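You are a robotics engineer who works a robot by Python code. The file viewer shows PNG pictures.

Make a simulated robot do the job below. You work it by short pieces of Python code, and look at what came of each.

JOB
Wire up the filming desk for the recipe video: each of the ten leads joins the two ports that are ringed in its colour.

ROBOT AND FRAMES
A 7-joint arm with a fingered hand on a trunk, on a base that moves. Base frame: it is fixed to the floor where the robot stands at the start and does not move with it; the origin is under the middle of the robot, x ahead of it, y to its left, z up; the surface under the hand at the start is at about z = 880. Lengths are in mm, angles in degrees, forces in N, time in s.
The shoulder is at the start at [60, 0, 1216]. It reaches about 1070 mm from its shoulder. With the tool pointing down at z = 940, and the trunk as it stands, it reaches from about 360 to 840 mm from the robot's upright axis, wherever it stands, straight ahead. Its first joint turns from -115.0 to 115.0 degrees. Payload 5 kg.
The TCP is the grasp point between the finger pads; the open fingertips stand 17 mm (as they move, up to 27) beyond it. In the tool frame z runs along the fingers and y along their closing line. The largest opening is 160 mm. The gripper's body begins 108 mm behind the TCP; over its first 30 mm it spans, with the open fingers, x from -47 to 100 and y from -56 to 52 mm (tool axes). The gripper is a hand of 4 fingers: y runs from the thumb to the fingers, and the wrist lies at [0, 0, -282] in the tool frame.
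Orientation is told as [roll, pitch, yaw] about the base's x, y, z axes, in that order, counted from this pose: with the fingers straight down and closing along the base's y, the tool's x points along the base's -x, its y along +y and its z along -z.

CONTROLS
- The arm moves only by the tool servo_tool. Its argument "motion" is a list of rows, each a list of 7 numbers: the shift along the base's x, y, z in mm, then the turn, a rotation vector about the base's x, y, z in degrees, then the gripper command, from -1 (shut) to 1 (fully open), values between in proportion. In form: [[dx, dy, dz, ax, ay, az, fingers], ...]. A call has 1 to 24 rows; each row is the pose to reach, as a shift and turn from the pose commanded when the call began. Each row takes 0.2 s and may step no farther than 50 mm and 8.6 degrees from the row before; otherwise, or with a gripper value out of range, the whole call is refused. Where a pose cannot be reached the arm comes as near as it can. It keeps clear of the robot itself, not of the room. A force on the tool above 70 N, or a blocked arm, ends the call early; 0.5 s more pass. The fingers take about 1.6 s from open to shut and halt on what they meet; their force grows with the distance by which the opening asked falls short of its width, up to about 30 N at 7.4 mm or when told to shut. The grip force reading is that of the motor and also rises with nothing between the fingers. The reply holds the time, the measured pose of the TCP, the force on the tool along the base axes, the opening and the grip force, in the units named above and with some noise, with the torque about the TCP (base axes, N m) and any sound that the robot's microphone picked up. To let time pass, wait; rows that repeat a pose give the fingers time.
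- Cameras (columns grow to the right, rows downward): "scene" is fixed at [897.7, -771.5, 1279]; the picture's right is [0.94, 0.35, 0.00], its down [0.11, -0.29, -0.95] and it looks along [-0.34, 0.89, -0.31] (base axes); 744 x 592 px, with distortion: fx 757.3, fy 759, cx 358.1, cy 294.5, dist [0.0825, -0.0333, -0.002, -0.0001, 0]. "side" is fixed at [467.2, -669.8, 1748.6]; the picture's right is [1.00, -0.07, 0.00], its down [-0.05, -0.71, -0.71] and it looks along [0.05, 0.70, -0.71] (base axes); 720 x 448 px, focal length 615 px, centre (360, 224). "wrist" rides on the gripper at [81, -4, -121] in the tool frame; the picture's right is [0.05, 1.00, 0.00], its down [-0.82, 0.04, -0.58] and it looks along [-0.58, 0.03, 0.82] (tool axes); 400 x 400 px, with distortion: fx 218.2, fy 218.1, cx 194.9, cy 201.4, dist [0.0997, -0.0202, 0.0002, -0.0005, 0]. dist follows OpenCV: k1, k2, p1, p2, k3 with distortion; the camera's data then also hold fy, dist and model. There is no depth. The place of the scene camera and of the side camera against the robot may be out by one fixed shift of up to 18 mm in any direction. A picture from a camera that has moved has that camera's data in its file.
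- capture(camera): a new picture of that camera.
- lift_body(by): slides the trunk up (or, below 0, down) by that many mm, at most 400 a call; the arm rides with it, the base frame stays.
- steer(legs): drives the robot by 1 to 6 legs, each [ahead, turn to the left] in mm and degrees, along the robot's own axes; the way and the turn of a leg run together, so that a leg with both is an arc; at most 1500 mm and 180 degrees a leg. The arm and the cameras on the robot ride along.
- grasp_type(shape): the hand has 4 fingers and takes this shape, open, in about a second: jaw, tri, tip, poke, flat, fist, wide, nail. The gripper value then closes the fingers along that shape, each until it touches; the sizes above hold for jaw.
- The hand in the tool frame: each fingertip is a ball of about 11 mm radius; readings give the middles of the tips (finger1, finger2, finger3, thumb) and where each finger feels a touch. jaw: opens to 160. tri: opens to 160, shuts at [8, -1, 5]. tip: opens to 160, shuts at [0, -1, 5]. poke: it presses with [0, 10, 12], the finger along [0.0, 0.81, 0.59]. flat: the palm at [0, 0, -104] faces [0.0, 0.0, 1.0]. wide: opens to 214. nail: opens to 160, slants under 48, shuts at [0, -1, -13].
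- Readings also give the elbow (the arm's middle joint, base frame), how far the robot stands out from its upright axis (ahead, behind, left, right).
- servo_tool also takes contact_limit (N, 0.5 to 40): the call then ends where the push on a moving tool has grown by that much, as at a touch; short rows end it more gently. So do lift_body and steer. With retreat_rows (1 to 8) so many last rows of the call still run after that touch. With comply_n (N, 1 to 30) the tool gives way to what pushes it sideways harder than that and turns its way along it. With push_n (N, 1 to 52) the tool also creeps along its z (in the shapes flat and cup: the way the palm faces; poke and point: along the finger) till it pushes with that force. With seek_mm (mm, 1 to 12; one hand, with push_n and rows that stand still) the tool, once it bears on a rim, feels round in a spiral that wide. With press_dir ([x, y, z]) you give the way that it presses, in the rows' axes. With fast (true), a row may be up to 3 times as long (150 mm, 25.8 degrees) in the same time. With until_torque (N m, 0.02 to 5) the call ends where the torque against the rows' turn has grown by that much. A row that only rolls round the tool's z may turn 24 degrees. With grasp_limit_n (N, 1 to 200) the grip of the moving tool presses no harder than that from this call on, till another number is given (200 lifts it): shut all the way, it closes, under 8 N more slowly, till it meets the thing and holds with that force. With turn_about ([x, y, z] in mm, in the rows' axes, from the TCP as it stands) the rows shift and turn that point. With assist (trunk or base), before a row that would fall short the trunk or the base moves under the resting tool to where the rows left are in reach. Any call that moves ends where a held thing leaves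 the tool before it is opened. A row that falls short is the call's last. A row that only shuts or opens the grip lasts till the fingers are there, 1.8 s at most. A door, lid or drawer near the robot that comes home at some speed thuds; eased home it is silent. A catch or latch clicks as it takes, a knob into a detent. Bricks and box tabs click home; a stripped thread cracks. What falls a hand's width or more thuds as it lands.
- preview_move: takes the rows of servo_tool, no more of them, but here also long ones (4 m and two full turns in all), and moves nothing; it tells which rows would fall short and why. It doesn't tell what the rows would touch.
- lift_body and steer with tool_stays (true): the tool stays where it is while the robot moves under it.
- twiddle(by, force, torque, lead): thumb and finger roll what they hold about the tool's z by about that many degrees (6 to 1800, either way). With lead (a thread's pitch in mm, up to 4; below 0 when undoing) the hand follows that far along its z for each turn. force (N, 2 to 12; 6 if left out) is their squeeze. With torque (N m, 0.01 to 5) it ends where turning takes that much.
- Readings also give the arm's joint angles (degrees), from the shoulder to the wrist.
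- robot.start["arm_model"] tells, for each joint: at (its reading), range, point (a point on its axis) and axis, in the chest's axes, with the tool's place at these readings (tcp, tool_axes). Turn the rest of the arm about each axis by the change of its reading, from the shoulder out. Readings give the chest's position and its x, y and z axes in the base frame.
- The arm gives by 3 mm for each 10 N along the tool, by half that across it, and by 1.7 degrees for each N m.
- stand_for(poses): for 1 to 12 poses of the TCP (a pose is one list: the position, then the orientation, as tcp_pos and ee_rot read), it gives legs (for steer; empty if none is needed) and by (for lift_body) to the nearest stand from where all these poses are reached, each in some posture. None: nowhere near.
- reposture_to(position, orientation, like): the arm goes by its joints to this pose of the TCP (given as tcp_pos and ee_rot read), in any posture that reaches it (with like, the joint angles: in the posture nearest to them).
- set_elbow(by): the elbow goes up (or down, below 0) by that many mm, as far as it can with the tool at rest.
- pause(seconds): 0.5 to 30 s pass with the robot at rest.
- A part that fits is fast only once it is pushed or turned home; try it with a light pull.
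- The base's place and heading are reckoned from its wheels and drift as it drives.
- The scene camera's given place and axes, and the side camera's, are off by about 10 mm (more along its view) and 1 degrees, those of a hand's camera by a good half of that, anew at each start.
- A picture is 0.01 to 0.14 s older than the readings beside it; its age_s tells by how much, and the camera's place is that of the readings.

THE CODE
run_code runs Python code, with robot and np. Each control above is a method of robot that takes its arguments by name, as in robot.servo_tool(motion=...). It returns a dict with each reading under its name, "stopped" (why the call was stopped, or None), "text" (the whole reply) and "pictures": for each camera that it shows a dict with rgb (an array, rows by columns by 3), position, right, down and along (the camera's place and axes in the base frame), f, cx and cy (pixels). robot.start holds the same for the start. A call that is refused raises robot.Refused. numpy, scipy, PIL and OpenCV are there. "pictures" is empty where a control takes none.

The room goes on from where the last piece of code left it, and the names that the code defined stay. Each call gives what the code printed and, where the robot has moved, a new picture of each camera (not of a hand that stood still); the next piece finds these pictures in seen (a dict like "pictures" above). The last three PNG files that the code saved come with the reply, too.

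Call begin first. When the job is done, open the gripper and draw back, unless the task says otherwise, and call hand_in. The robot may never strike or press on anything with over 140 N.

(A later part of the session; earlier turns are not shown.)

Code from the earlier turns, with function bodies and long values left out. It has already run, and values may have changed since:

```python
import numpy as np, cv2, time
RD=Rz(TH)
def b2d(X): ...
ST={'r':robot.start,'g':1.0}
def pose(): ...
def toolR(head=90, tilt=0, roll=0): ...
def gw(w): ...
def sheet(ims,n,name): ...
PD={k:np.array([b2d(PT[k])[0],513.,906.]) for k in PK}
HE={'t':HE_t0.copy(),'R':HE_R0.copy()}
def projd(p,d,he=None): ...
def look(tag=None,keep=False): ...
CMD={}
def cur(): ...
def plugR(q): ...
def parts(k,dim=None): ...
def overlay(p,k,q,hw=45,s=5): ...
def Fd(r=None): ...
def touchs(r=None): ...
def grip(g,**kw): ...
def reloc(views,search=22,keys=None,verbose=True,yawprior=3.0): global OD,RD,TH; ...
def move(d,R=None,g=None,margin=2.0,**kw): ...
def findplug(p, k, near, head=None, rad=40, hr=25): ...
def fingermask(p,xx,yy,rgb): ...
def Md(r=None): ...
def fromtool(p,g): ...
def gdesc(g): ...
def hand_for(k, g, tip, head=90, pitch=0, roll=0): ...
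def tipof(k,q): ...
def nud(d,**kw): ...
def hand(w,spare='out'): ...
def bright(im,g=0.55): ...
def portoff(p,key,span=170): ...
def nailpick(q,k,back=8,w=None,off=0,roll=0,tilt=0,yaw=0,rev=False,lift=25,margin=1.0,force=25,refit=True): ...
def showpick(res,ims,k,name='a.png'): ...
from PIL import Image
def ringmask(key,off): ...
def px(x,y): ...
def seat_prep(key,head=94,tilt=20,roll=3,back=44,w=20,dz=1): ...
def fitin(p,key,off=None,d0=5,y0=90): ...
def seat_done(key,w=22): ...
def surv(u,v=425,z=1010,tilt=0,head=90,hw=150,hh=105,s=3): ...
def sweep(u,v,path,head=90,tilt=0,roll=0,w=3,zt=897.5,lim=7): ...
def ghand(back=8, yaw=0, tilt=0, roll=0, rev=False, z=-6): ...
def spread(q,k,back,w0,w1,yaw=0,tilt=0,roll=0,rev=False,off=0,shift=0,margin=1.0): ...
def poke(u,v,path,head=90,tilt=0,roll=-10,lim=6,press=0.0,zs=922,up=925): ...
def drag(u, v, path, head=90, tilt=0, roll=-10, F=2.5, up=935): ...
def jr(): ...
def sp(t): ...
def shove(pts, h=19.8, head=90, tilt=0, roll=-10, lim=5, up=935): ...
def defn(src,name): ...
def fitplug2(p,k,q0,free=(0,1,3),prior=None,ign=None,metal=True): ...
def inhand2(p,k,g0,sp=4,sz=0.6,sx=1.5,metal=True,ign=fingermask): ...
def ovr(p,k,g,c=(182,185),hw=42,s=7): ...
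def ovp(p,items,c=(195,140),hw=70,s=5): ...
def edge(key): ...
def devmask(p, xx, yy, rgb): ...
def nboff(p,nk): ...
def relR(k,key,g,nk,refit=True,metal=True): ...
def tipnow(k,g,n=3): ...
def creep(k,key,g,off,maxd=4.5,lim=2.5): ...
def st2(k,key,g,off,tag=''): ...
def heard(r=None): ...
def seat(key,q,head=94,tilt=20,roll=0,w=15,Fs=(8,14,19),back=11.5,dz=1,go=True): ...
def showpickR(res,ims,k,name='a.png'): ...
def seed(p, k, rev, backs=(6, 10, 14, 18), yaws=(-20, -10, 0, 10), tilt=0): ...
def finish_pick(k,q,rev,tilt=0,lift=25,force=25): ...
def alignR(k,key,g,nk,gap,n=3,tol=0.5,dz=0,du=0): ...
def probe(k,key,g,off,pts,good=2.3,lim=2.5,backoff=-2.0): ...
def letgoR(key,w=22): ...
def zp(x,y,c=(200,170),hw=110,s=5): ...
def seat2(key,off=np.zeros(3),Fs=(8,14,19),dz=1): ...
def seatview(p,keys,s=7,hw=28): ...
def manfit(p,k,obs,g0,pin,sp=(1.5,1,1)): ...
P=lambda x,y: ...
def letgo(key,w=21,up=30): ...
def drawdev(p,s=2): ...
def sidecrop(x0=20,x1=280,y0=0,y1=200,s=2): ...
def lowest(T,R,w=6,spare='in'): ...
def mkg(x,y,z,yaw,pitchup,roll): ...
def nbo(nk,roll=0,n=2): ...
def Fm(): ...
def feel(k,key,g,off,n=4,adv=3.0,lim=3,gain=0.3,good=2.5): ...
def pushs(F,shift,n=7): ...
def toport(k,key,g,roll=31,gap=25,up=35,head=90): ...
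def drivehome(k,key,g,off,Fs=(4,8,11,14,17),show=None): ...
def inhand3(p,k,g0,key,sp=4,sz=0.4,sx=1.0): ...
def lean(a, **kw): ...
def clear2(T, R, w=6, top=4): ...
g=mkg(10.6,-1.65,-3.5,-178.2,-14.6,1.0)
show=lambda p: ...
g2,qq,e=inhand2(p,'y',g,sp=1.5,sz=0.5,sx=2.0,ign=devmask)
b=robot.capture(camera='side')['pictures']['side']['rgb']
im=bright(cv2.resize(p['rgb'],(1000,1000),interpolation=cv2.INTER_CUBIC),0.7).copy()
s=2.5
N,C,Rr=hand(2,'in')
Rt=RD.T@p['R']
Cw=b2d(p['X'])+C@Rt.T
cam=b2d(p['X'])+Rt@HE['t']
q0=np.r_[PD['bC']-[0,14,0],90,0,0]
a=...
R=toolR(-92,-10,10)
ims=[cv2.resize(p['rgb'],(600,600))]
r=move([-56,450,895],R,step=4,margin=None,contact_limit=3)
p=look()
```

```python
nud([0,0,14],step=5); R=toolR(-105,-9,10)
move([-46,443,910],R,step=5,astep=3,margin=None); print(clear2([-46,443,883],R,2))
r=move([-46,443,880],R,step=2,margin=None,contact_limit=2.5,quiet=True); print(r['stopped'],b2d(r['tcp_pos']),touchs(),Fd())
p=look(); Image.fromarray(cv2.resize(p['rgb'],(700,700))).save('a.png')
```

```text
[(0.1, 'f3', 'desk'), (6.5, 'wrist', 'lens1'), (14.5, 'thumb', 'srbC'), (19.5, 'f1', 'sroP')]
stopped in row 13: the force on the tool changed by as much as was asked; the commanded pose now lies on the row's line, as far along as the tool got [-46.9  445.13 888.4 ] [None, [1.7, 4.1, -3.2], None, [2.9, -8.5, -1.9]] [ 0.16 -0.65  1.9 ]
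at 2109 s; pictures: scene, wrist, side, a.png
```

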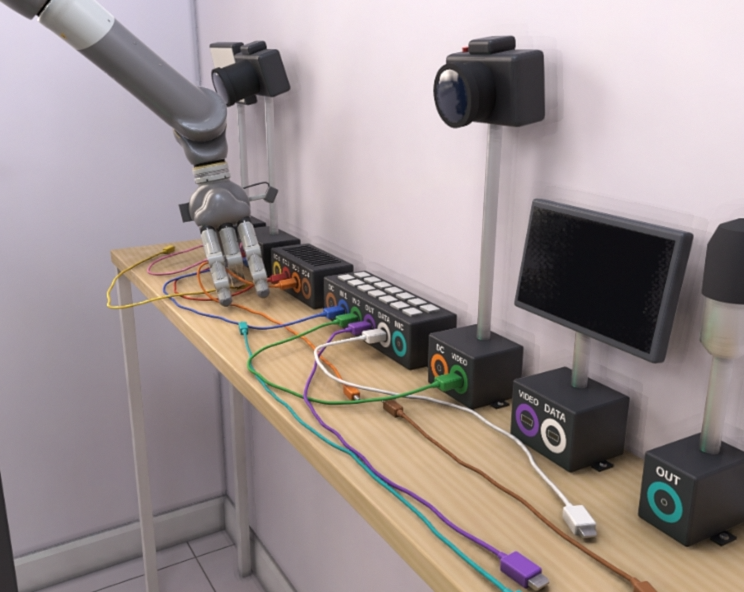

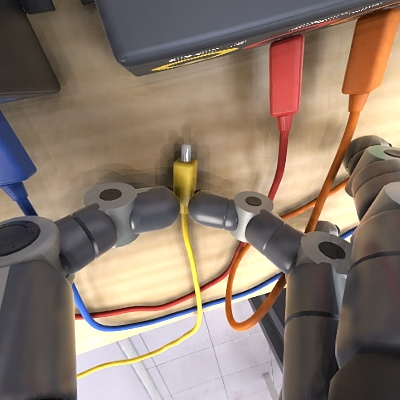

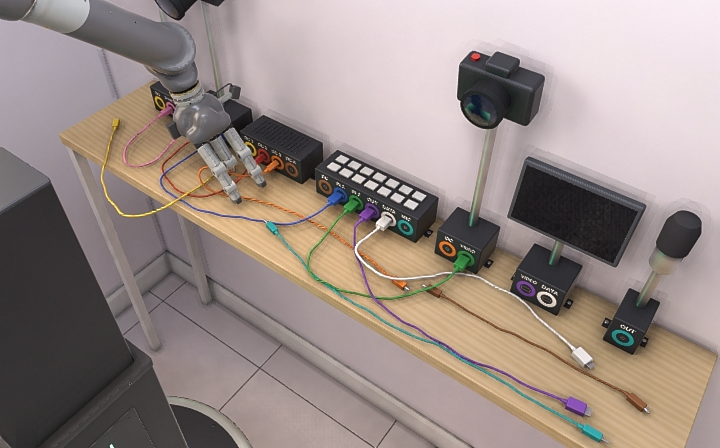

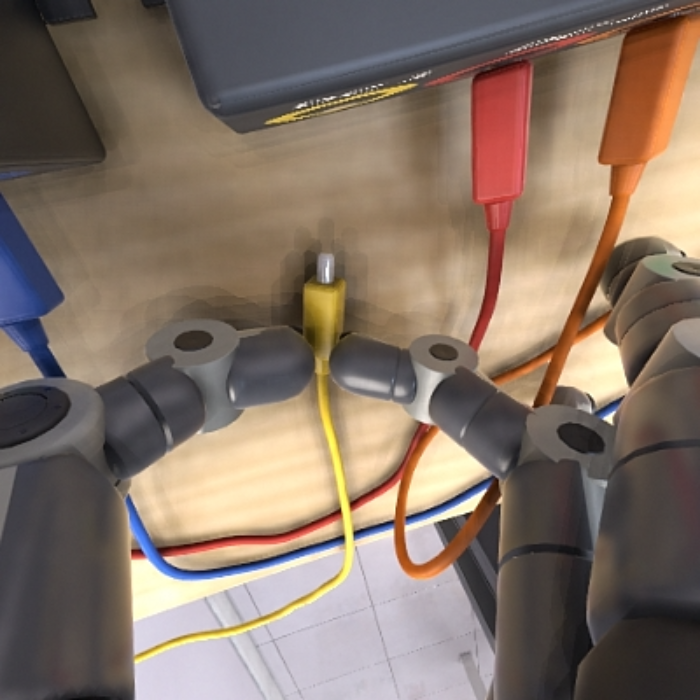

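```python
grip(gw(20),grasp_limit_n=200); print(touchs(),Fd()); p0=look()
nud([0,-3,22],step=6); print(Fd(),touchs()); move([-40,440,915],toolR(-105,-14,3),margin=None); p=look()
qy,e,sc=findplug(p,'y',(-44,456),75,rad=20,hr=40); print(qy,e)
q2,e2=fitplug2(p,'y',qy,ign=fingermask); print(q2,e2)
sheet([cv2.resize(p['rgb'],(640,640)),overlay(p,'y',q2,40,8)],2,'a.png')
```

```text
None [-0.62  0.26 -0.6 ]
[ 0.68 -0.33 -0.7 ] None
[-39.93 452.95 885.7   84.82   0.     0.  ] 0.16072114323351452
[-40.01 452.87 885.7   85.31   0.     0.  ] 0.17499908345730894
at 2113 s; pictures: scene, wrist, side, a.png
```

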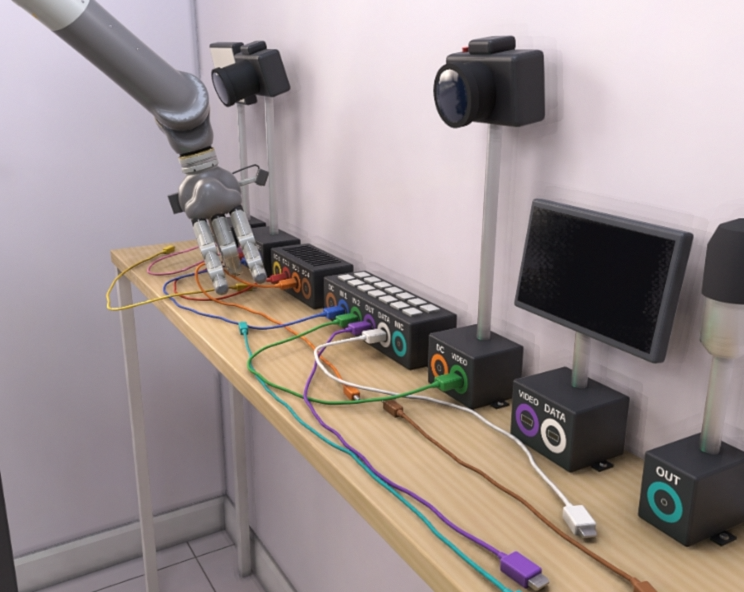

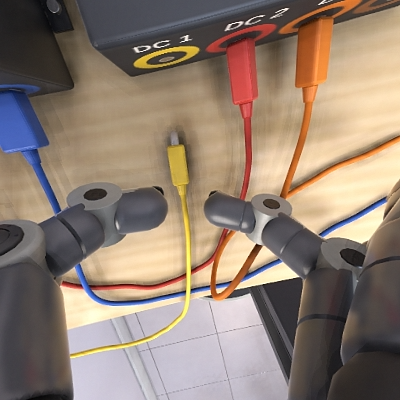

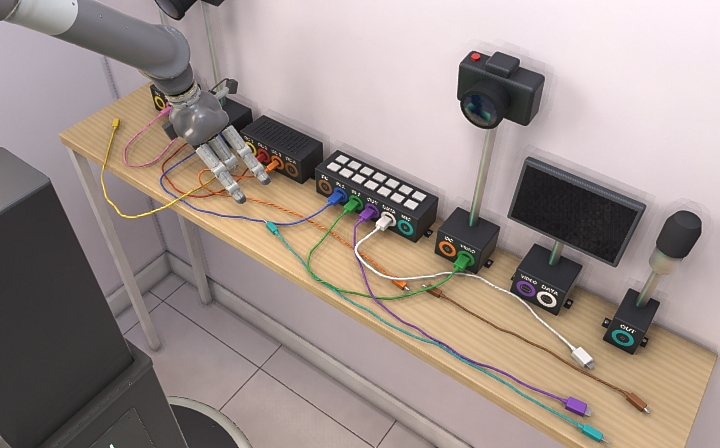

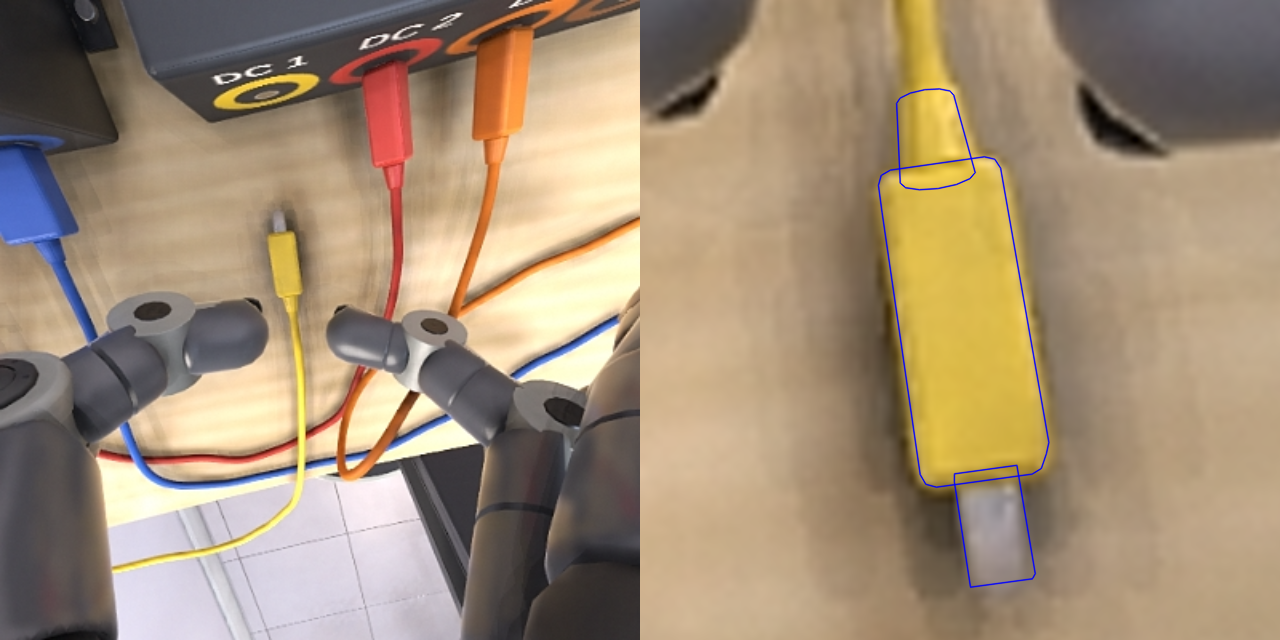

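```python
reloc(p); q2,e2=fitplug2(p,'y',q2,ign=fingermask); print(q2)
res,ims=nailpick(q2,'y',back=8.5,w=22,off=0,roll=3,tilt=-15,yaw=-15,rev=True,lift=22,force=20)
showpickR(res,ims,'y')
if res:
    for hd,pt,roll in ((84,2,-10),(83,2,-12),(83,3,-8)):
        for dep in (0,5):
            T,R_=hand_for('y',res[0],PD['yP']+[0,dep,0],hd,pt,roll); print(hd,pt,roll,dep,clear2(T,R_,6))
```

```text
reloc [ 1.04 -0.26  0.11] ['yP', 'rP', 'oP'] rms 0.19 base [ 38.87 -74.79 179.9 ]
[-41.15 453.22 885.7   85.2    0.     0.  ]
refit [-0.32 -0.02] -0.1 0.19
down [-39.3  446.95 882.2 ] F [-0.78  0.91  2.9 ] tips [28.4  14.92 16.26 14.72] [None, None, None, -18.5]
shut 7.5 20.2 [None, [-0.7, 5.1, -12.1], [-32.7, 117.9, -0.8], [2.3, -7.0, -11.7]]
on desk: centre(tool) [ 5.32 -2.47 -3.28] yaw -175.6 pitchup -14.4 roll 4.4 0.19
lifted : centre(tool) [ 6.01 -2.5  -3.1 ] yaw -174.3 pitchup -15.9 roll 4.3 0.15 w 6.2 [None, [-1.4, 4.0, -12.1], None, [0.7, -6.8, -12.9]]
84 2 -10 0 [(1.9, 'wrist', 'lens1'), (4.4, 'finger', 'plugrP'), (4.6, 'f1', 'power'), (7.6, 'f1', 'plugoP')]
84 2 -10 5 [(-2.8, 'wrist', 'lens1'), (-0.4, 'f1', 'power'), (2.0, 'finger', 'plugrP'), (7.6, 'f1', 'plugoP')]
83 2 -12 0 [(-1.4, 'wrist', 'lens1'), (5.8, 'finger', 'plugrP'), (6.3, 'f1', 'power'), (6.7, 'thumb', 'plugbC')]
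83 2 -12 5 [(-6.1, 'wrist', 'lens1'), (1.3, 'f1', 'power'), (3.6, 'finger', 'plugrP'), (6.7, 'thumb', 'plugbC')]
83 3 -8 0 [(3.9, 'finger', 'plugrP'), (5.4, 'f1', 'plugoP'), (6.2, 'finger', 'srrP'), (6.5, 'f1', 'power')]
83 3 -8 5 [(1.2, 'finger', 'plugrP'), (1.5, 'f1', 'power'), (3.2, 'wrist', 'lens1'), (5.4, 'f1', 'plugoP')]
at 2123 s; pictures: scene, wrist, side, a.png
```

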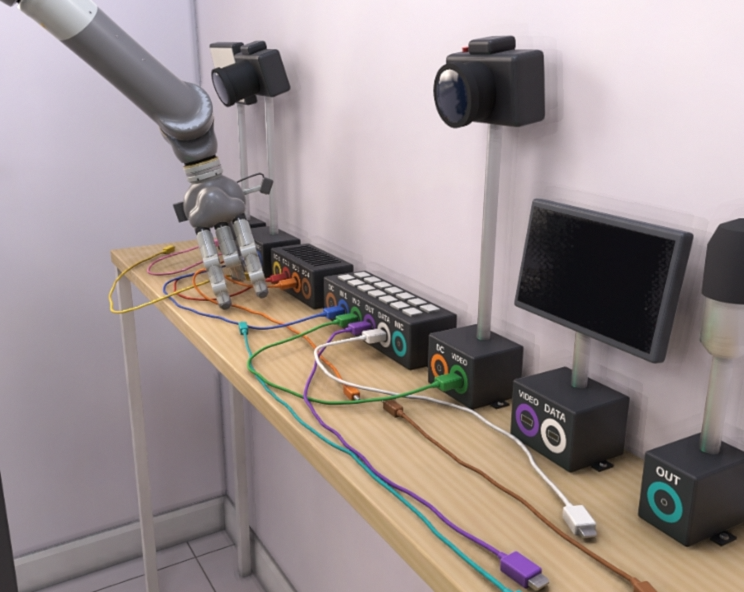

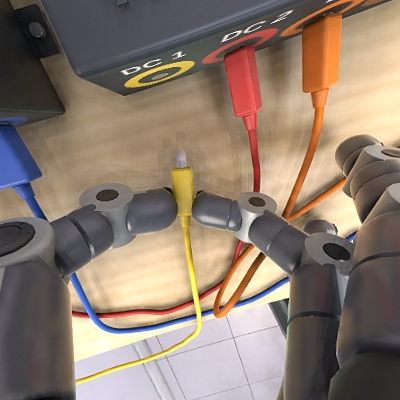

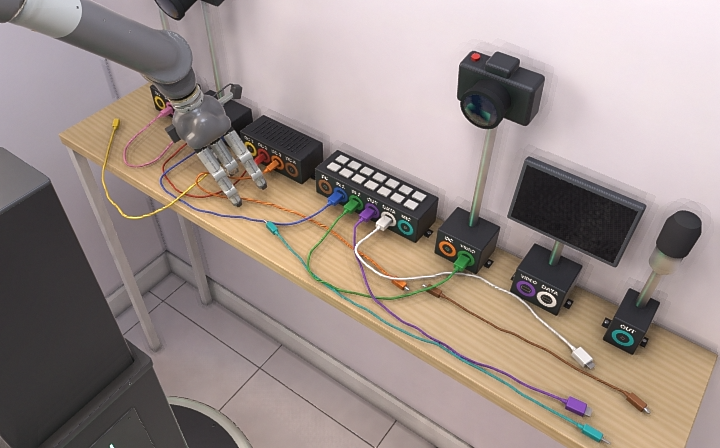

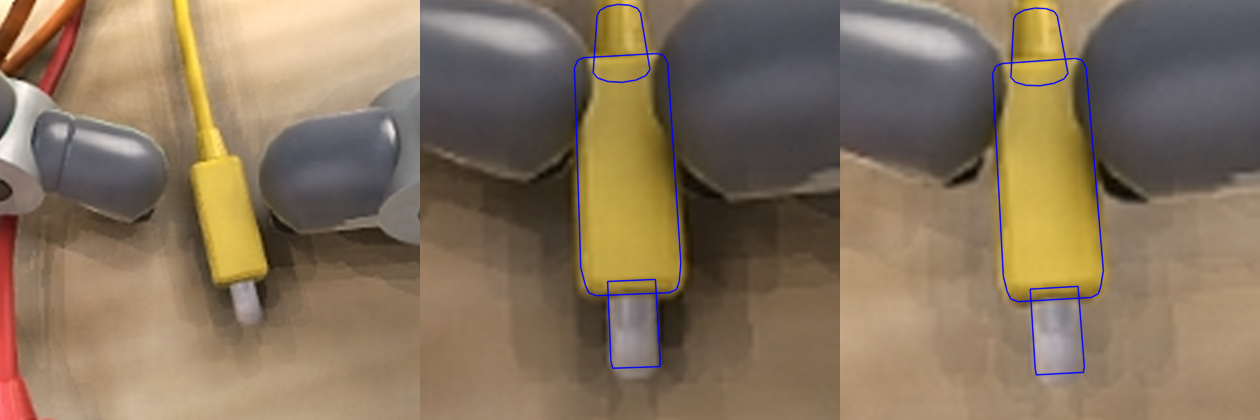

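```python
g=mkg(6.2,-2.5,-3.2,-174.6,-15.2,4.0)
T,R=hand_for('y',g,PD['yP']+[0,-28,0],83.5,3,-8)
move(T+[0,0,8],R,step=6,astep=3); move(T,R,step=4); p=look(); print(portoff(p,'yP'),touchs(),Fd())
g2,qq,e=inhand2(p,'y',g,sp=1,sz=0.3,sx=1.0); print(gdesc(g2),e)
g=(np.array([g2[0][0],g2[0][1],g[0][2]]),g2[1])
T,R=hand_for('y',g,PD['yP']+[0,-6,0.6],83.5,3,-8); r=move(T,R,step=3,contact_limit=3); print(r['stopped'])
o1,p=nbo('rP',-30); o2,p=nbo('oP',28)
sheet([drawdev(p),overlay(p,'y',fromtool(p,g),50,8)],2,'a.png')
```

```text
[-0.54  0.03  0.  ] [None, [-0.7, 5.1, -11.8], None, [0.3, -7.3, -12.9]] [-0.08 -0.07  1.2 ]
centre(tool) [ 6.   -2.43 -3.22] yaw -174.5 pitchup -15.3 roll 4.6 0.15451023771724162
None
neighbour offset [[-0.8, -0.1, 0.0], [-0.8, -0.1, 0.0]] 0.29
neighbour offset [[-2.4, -0.2, 0.0], [-2.4, -0.2, 0.0]] 0.29
at 2127 s; pictures: scene, wrist, side, a.png
```

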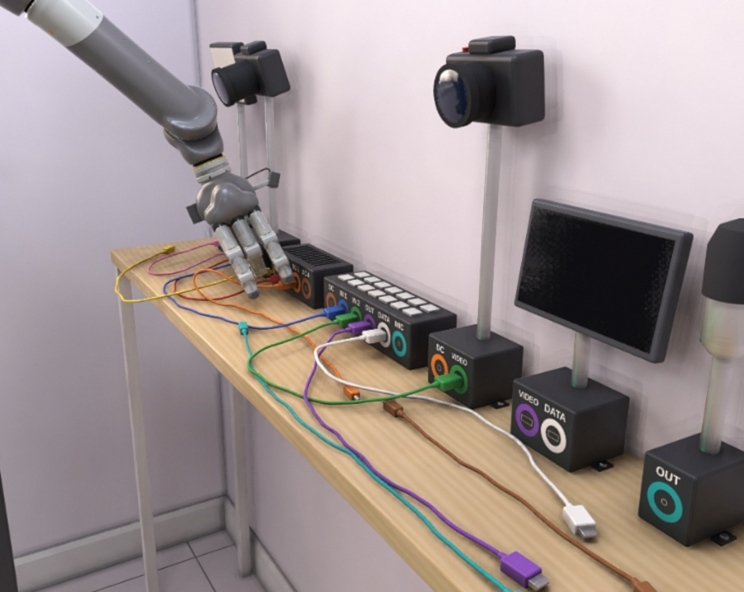

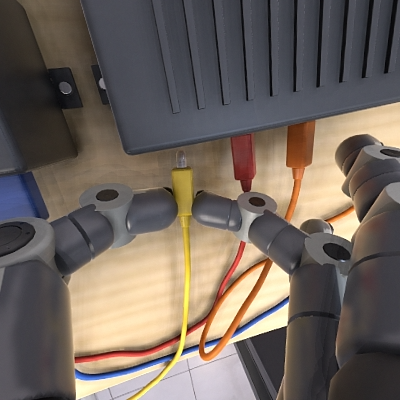

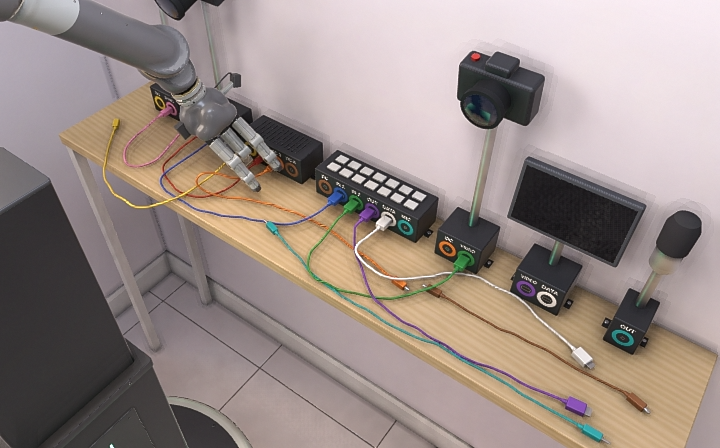

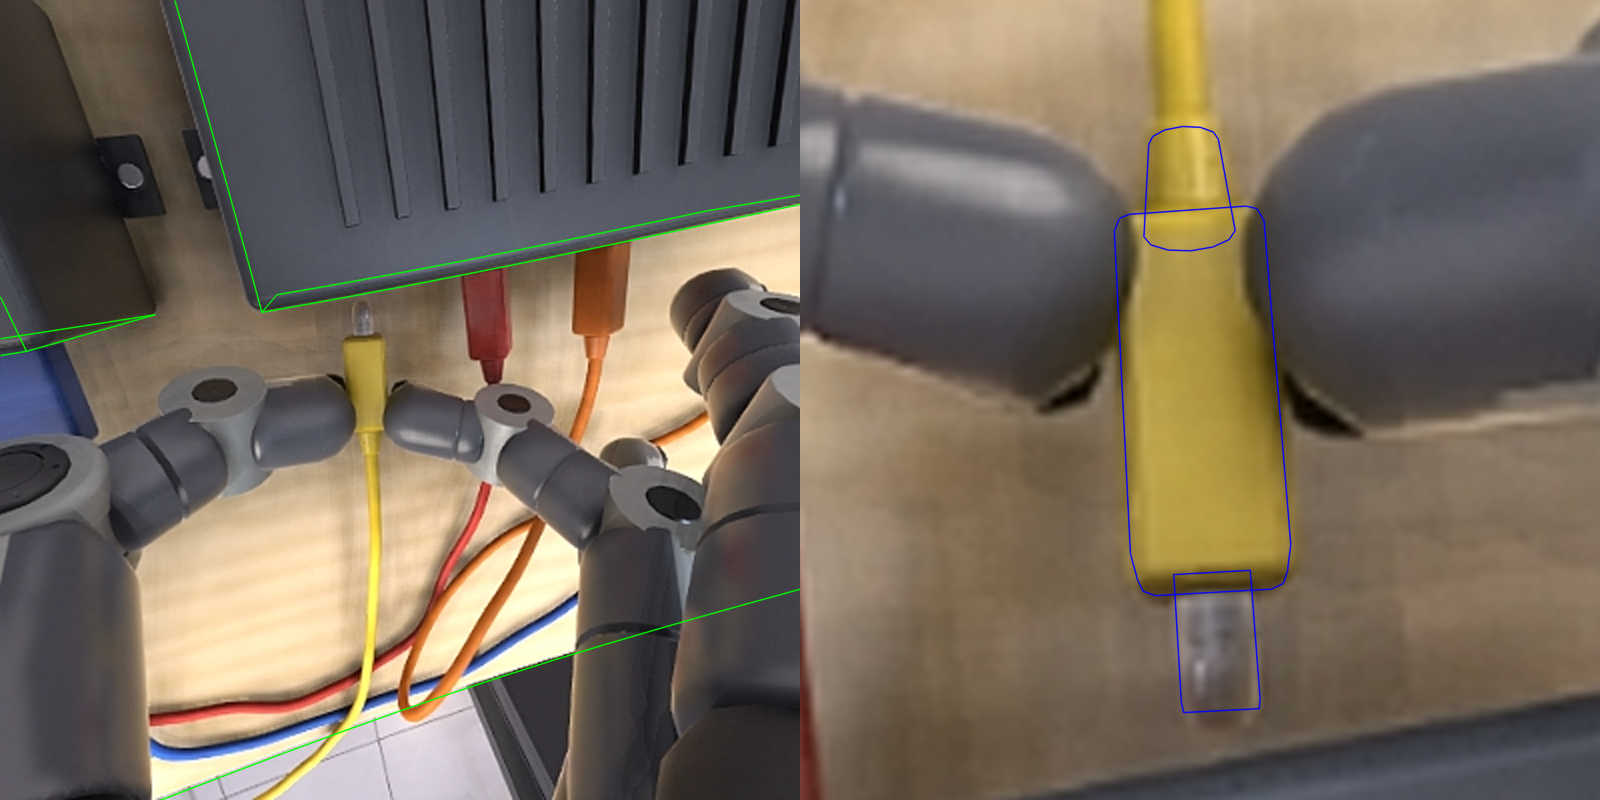

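```python
off=np.array([-0.9,0,0]); show=lambda p: overlay(p,'y',fromtool(p,g),45,4)
t=probe('y','yP',g,off,[(0,0.8)],good=1.0,backoff=-3.5)
ims=[show(look())]; print(Fm(),Md(),touchs(),ST['r']['grip_width'])
sheet(ims,1,'a.png')
```

```text
creep -> [-0.2  -0.23  0.63] stopped F [-1.79 -0.22  1.  ] M [0.   0.01 0.02] [1, 3] 14.8
[-1.19 -0.76  0.3 ] [ 0.01 -0.    0.02] [None, [-0.6, 4.7, -12.7], None, [1.9, -7.1, -11.6]] 6.1
at 2131 s; pictures: scene, wrist, side, a.png
```

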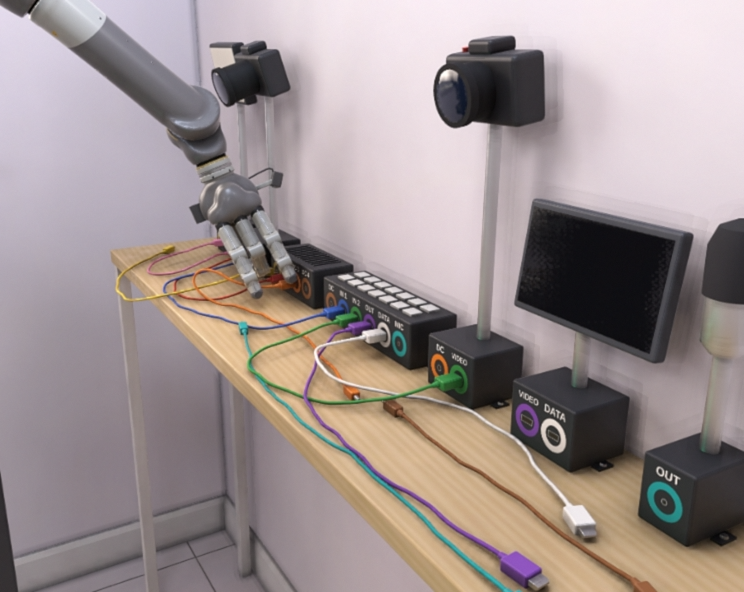

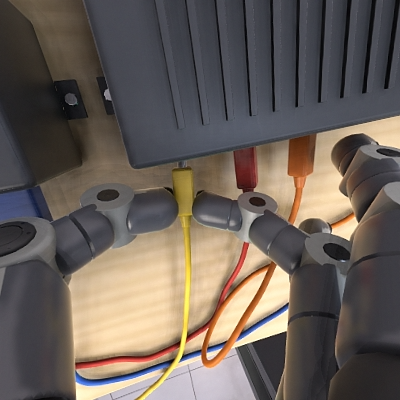

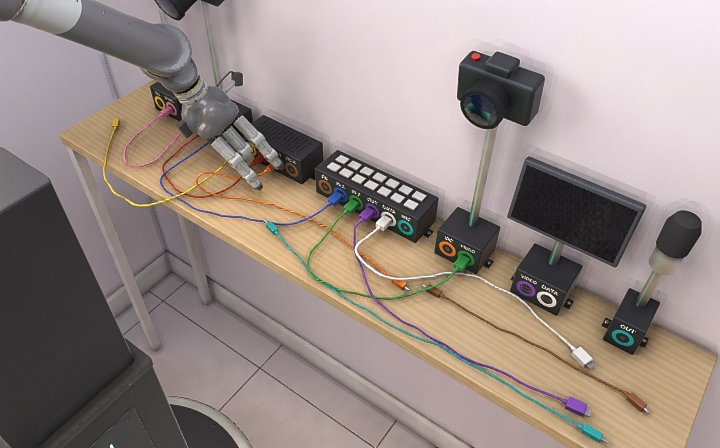

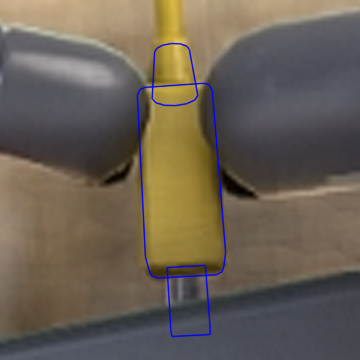

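```python
r=pushs(3,[-0.9,0,0.4],n=6); st2('y','yP',g,off,'3')
hh,ims=drivehome('y','yP',g,off,Fs=(5,8),show=show); sheet(ims,2,'a.png'); print(touchs(),clear2(b2d(ST['r']['tcp_pos']),pose()[1],6))
```

```text
3 tip [-1.8  -0.11 -0.1 ] F [-1.46 -2.44 -0.8 ] M [-0.03  0.    0.05] [1, 3] w 5.8 20.2 []
  5 tip [-1.04  0.79 -0.64] F [-0.1  -5.88  0.9 ] M [ 0.08  0.   -0.02] [1, 3] w 5.7 19.9 []
  8 tip [-0.96  1.05 -0.54] F [-2.67 -7.03 -0.1 ] M [ 0.07 -0.01  0.04] [1, 3] w 5.8 20.1 []
[None, [-0.5, 4.9, -12.6], None, [2.1, -6.9, -12.0]] [(3.2, 'f1', 'plugoP'), (4.6, 'finger', 'plugrP'), (5.8, 'finger', 'srrP'), (7.6, 'f1', 'power')]
at 2136 s; pictures: scene, wrist, side, a.png
```

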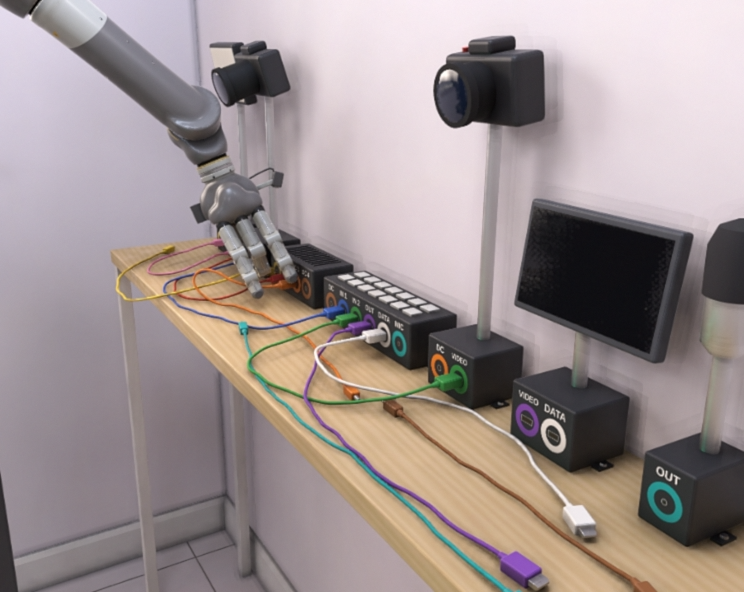

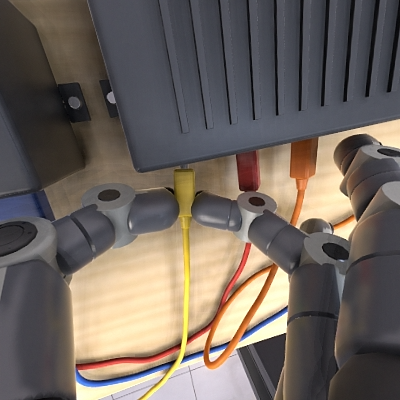

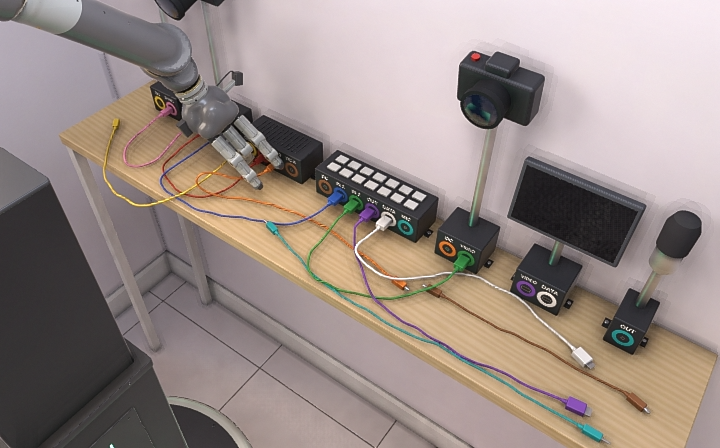

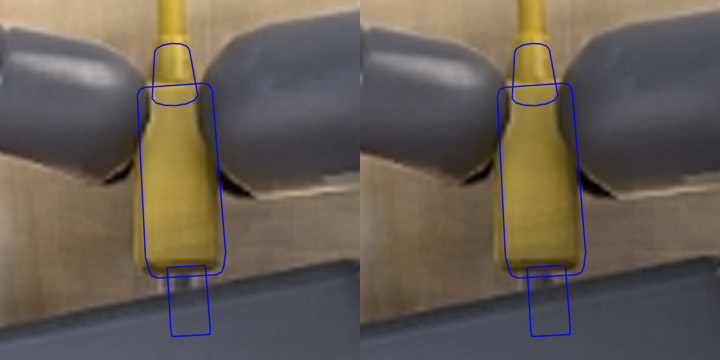

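```python
nud([0,-9,0],step=2); p=look(); g2,qq,e=inhand2(p,'y',mkg(5.8,-2.0,-3.0,-178.5,-15.2,3),sp=1.5,sz=0.4,sx=1.0,ign=devmask); print(gdesc(g2),e,qq,tipof('y',qq)-PD['yP']-off)
g=g2; ims=[overlay(p,'y',qq,45,6)]
T,R=hand_for('y',g,PD['yP']+off+[-0.5,-6,0.5],82.5,1.5,-9); print(clear2(T+[0,10.5,0],R,6))
move(T,R,step=3,margin=None); o1,p=nbo('rP',-30,1); ims.append(overlay(p,'y',fromtool(p,g),45,6)); sheet(ims,2,'a.png')
```

```text
centre(tool) [ 5.15 -1.7  -2.83] yaw -175.6 pitchup -15.5 roll 3.7 0.20713923197515402 [-35.94 486.2  908.01  82.28   3.08  -8.19] [ 0.24 -4.24 -0.56]
[(-0.3, 'wrist', 'lens1'), (2.0, 'f1', 'power'), (4.0, 'finger', 'plugrP'), (5.0, 'f1', 'plugoP')]
neighbour offset [[0.2, -0.7, 0.0]] 0.26
at 2138 s; pictures: scene, wrist, side, a.png
```

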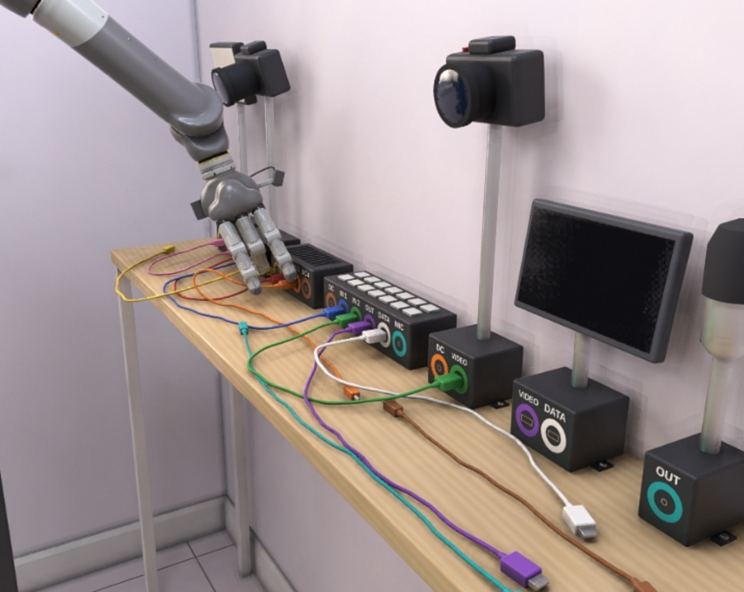

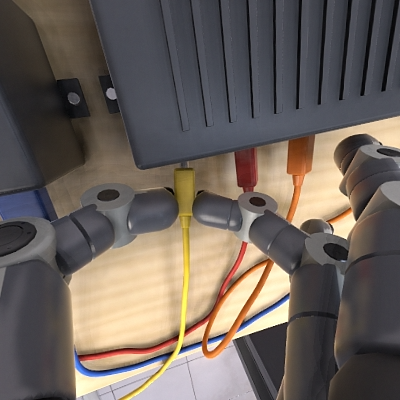

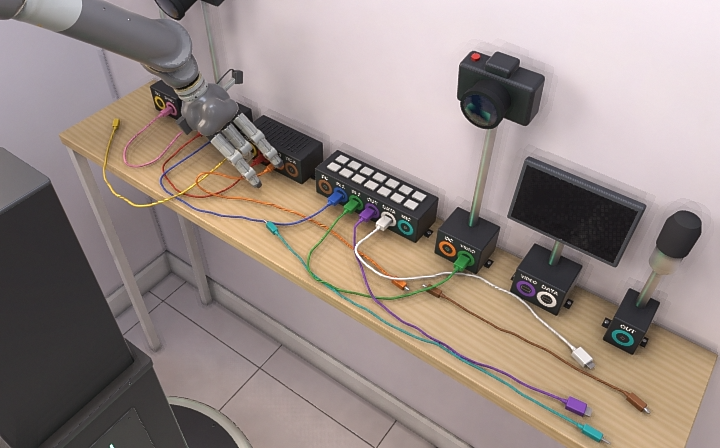

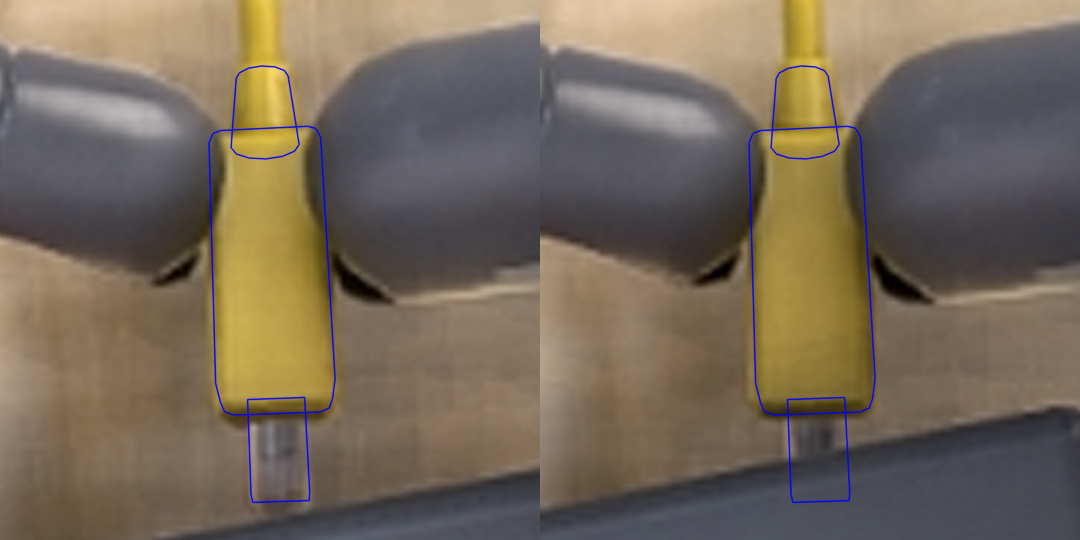

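```python
off=np.array([-0.5,0,0])
t=probe('y','yP',g,off,[(0,2.0),(-1.3,1.2),(1.3,1.4),(0,3.2)],good=1.2,backoff=-3.5,lim=2.5)
ims=[show(look())]; print(Fm(),Md(),touchs(),ST['r']['grip_width'])
sheet(ims,1,'a.png')
```

```text
creep -> [-0.24 -0.    1.32] stopped F [-1.89 -0.56  0.5 ] M [-0.02 -0.01  0.02] [1, 3] 16.2
  creep -> [ 0.01 -0.43  2.88] stopped F [-0.9  -0.64 -0.7 ] M [ 0.01 -0.02  0.01] [1, 3] 11.9
  creep -> [ 1.49 -0.8   2.26] stopped F [-1.7  -0.01 -1.3 ] M [ 0.01 -0.01  0.09] [1, 3] 10.8
  creep -> [-0.95  0.08  3.56] stopped F [-1.39 -0.53  0.4 ] M [-0.01 -0.02  0.04] [1, 3] 17.2
[-1.7  -0.01 -1.6 ] [-0.04  0.    0.05] [None, [0.6, 5.1, -11.8], None, [1.8, -6.5, -10.8]] 5.5
at 2153 s; pictures: scene, wrist, side, a.png
```

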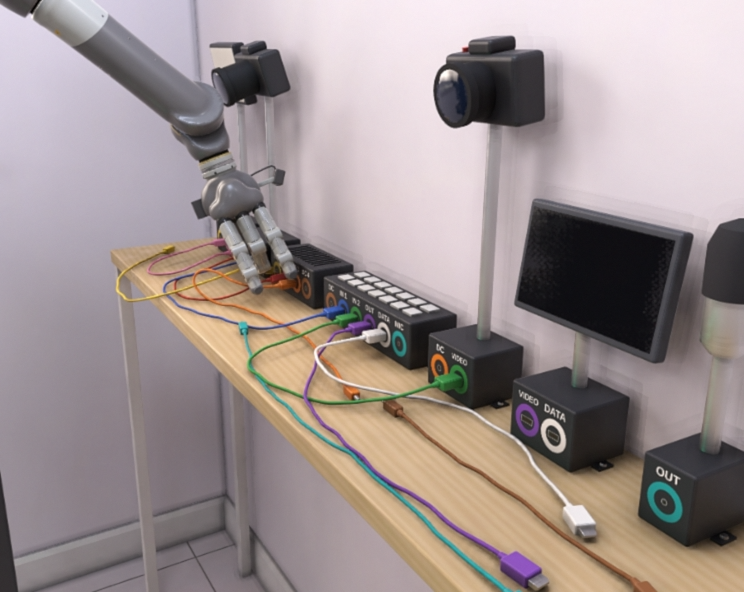

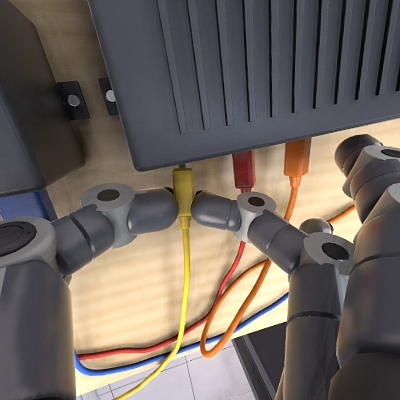

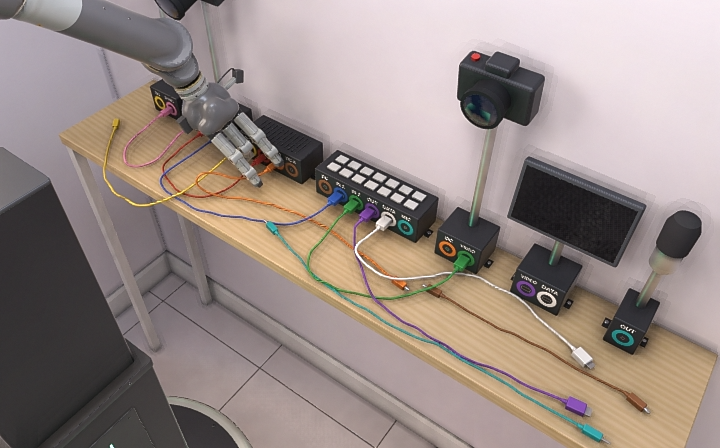

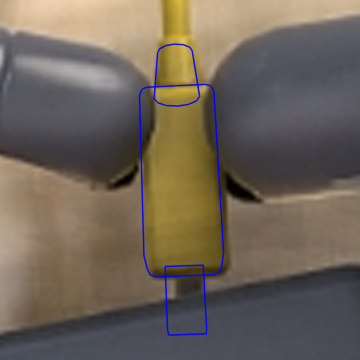

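```python
t=probe('y','yP',g,off,[(-2.2,1.6)],good=1.2,backoff=-2.5,lim=3)
print(Fm(),Md())
hh,ims=drivehome('y','yP',g,off,Fs=(4,7),show=show); sheet(ims,2,'a.png'); print(touchs(),clear2(b2d(ST['r']['tcp_pos']),pose()[1],6))
```

```text
creep -> [-2.04  0.44  1.97] stopped F [ 0.74 -2.4   0.5 ] M [-0.02 -0.03 -0.03] [1, 3] 13.6
[ 0.41 -2.02  0.1 ] [ 0.01 -0.01 -0.02]
  4 tip [-1.66  1.59  1.98] F [-0.23 -2.96 -0.4 ] M [ 0.04 -0.02 -0.03] [1, 3] w 5.8 20.0 []
  7 tip [-1.82  2.08  1.7 ] F [-0.49 -6.35  2.1 ] M [0.06 0.02 0.  ] [1, 3] w 5.9 20.3 []
[None, [-0.2, 5.7, -12.3], None, [0.1, -6.1, -12.7]] [(3.6, 'wrist', 'lens1'), (5.4, 'f1', 'power'), (5.7, 'f1', 'plugoP'), (6.3, 'finger', 'plugrP')]
at 2161 s; pictures: scene, wrist, side, a.png
```

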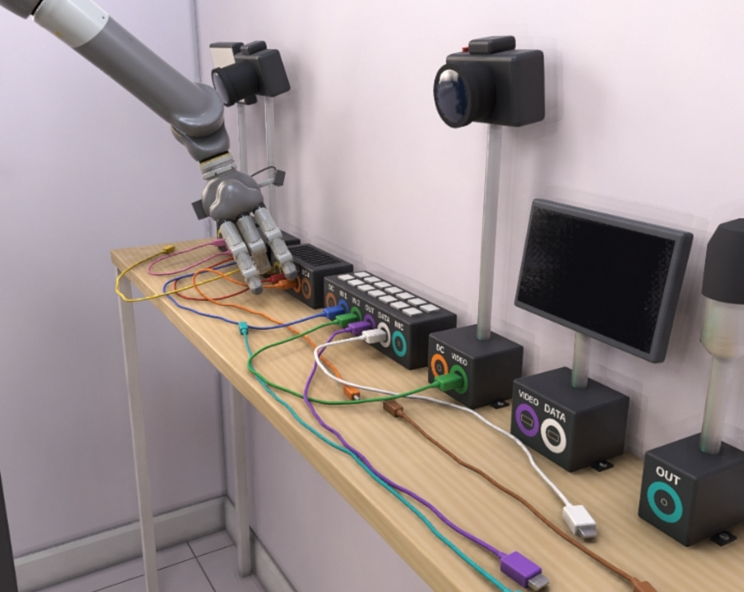

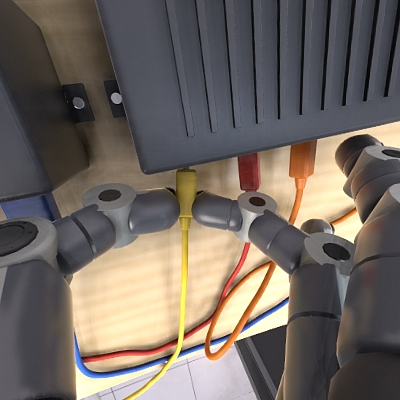

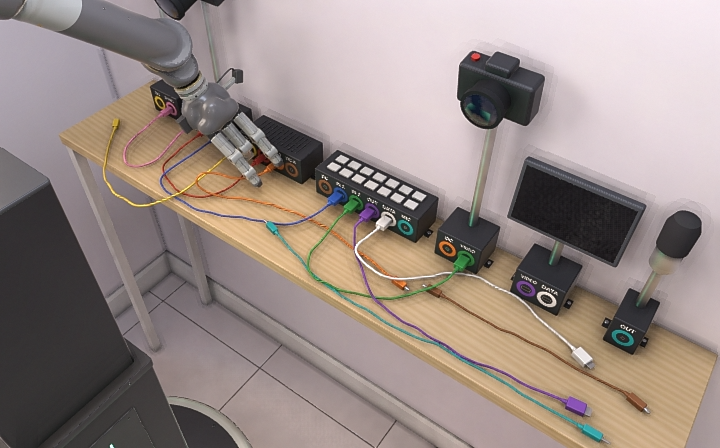

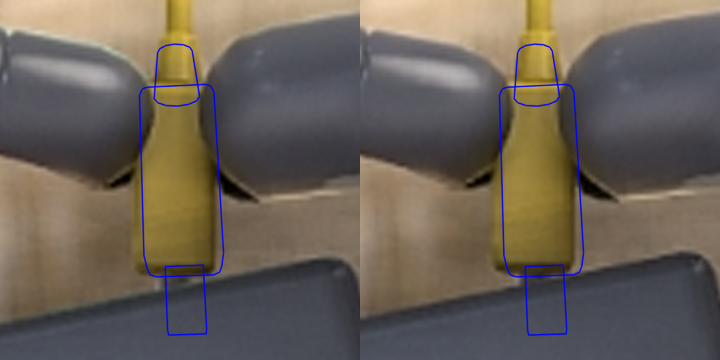

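```python
nud([0,-12,0],step=3); nud([-6,-20,6],step=5); print(Fd(),touchs())
R=toolR(-103,-12,9); move([-46,445,908],R,step=5,astep=3,margin=None); print(clear2([-46,445,883],R,5))
r=move([-46,445,879],R,step=2,margin=None,contact_limit=2.5,quiet=True); print(r['stopped'] is not None,b2d(r['tcp_pos']),touchs(),Fd())
grip(gw(20),grasp_limit_n=200); nud([0,-3,22],step=6); print(Fd(),touchs()); move([-42,442,912],toolR(-102,-14,3),margin=None); p=look()
qy,e,sc=findplug(p,'y',(-43,453),80,rad=20,hr=40); q2,e2=fitplug2(p,'y',qy,ign=fingermask); print(q2,e2)
sheet([cv2.resize(p['rgb'],(640,640)),overlay(p,'y',q2,40,8)],2,'a.png')
```

```text
[ 0.1  -0.57  0.3 ] [None, [0.2, 5.0, -12.5], None, [0.3, -7.5, -12.3]]
[(-3.0, 'f3', 'desk'), (14.4, 'f1', 'sroP'), (15.8, 'thumb', 'srbC'), (21.0, 'f1', 'plugoP')]
True [-46.85 446.54 884.2 ] [None, [0.0, 5.4, -11.9], [-32.1, 94.2, 12.1], [0.3, -7.0, -13.0]] [-0.82  0.35  1.7 ]
[0.08 0.07 0.3 ] None
[-45.76 452.3  885.7   84.07   0.     0.  ] 0.1715624346212261
at 2171 s; pictures: scene, wrist, side, a.png
```

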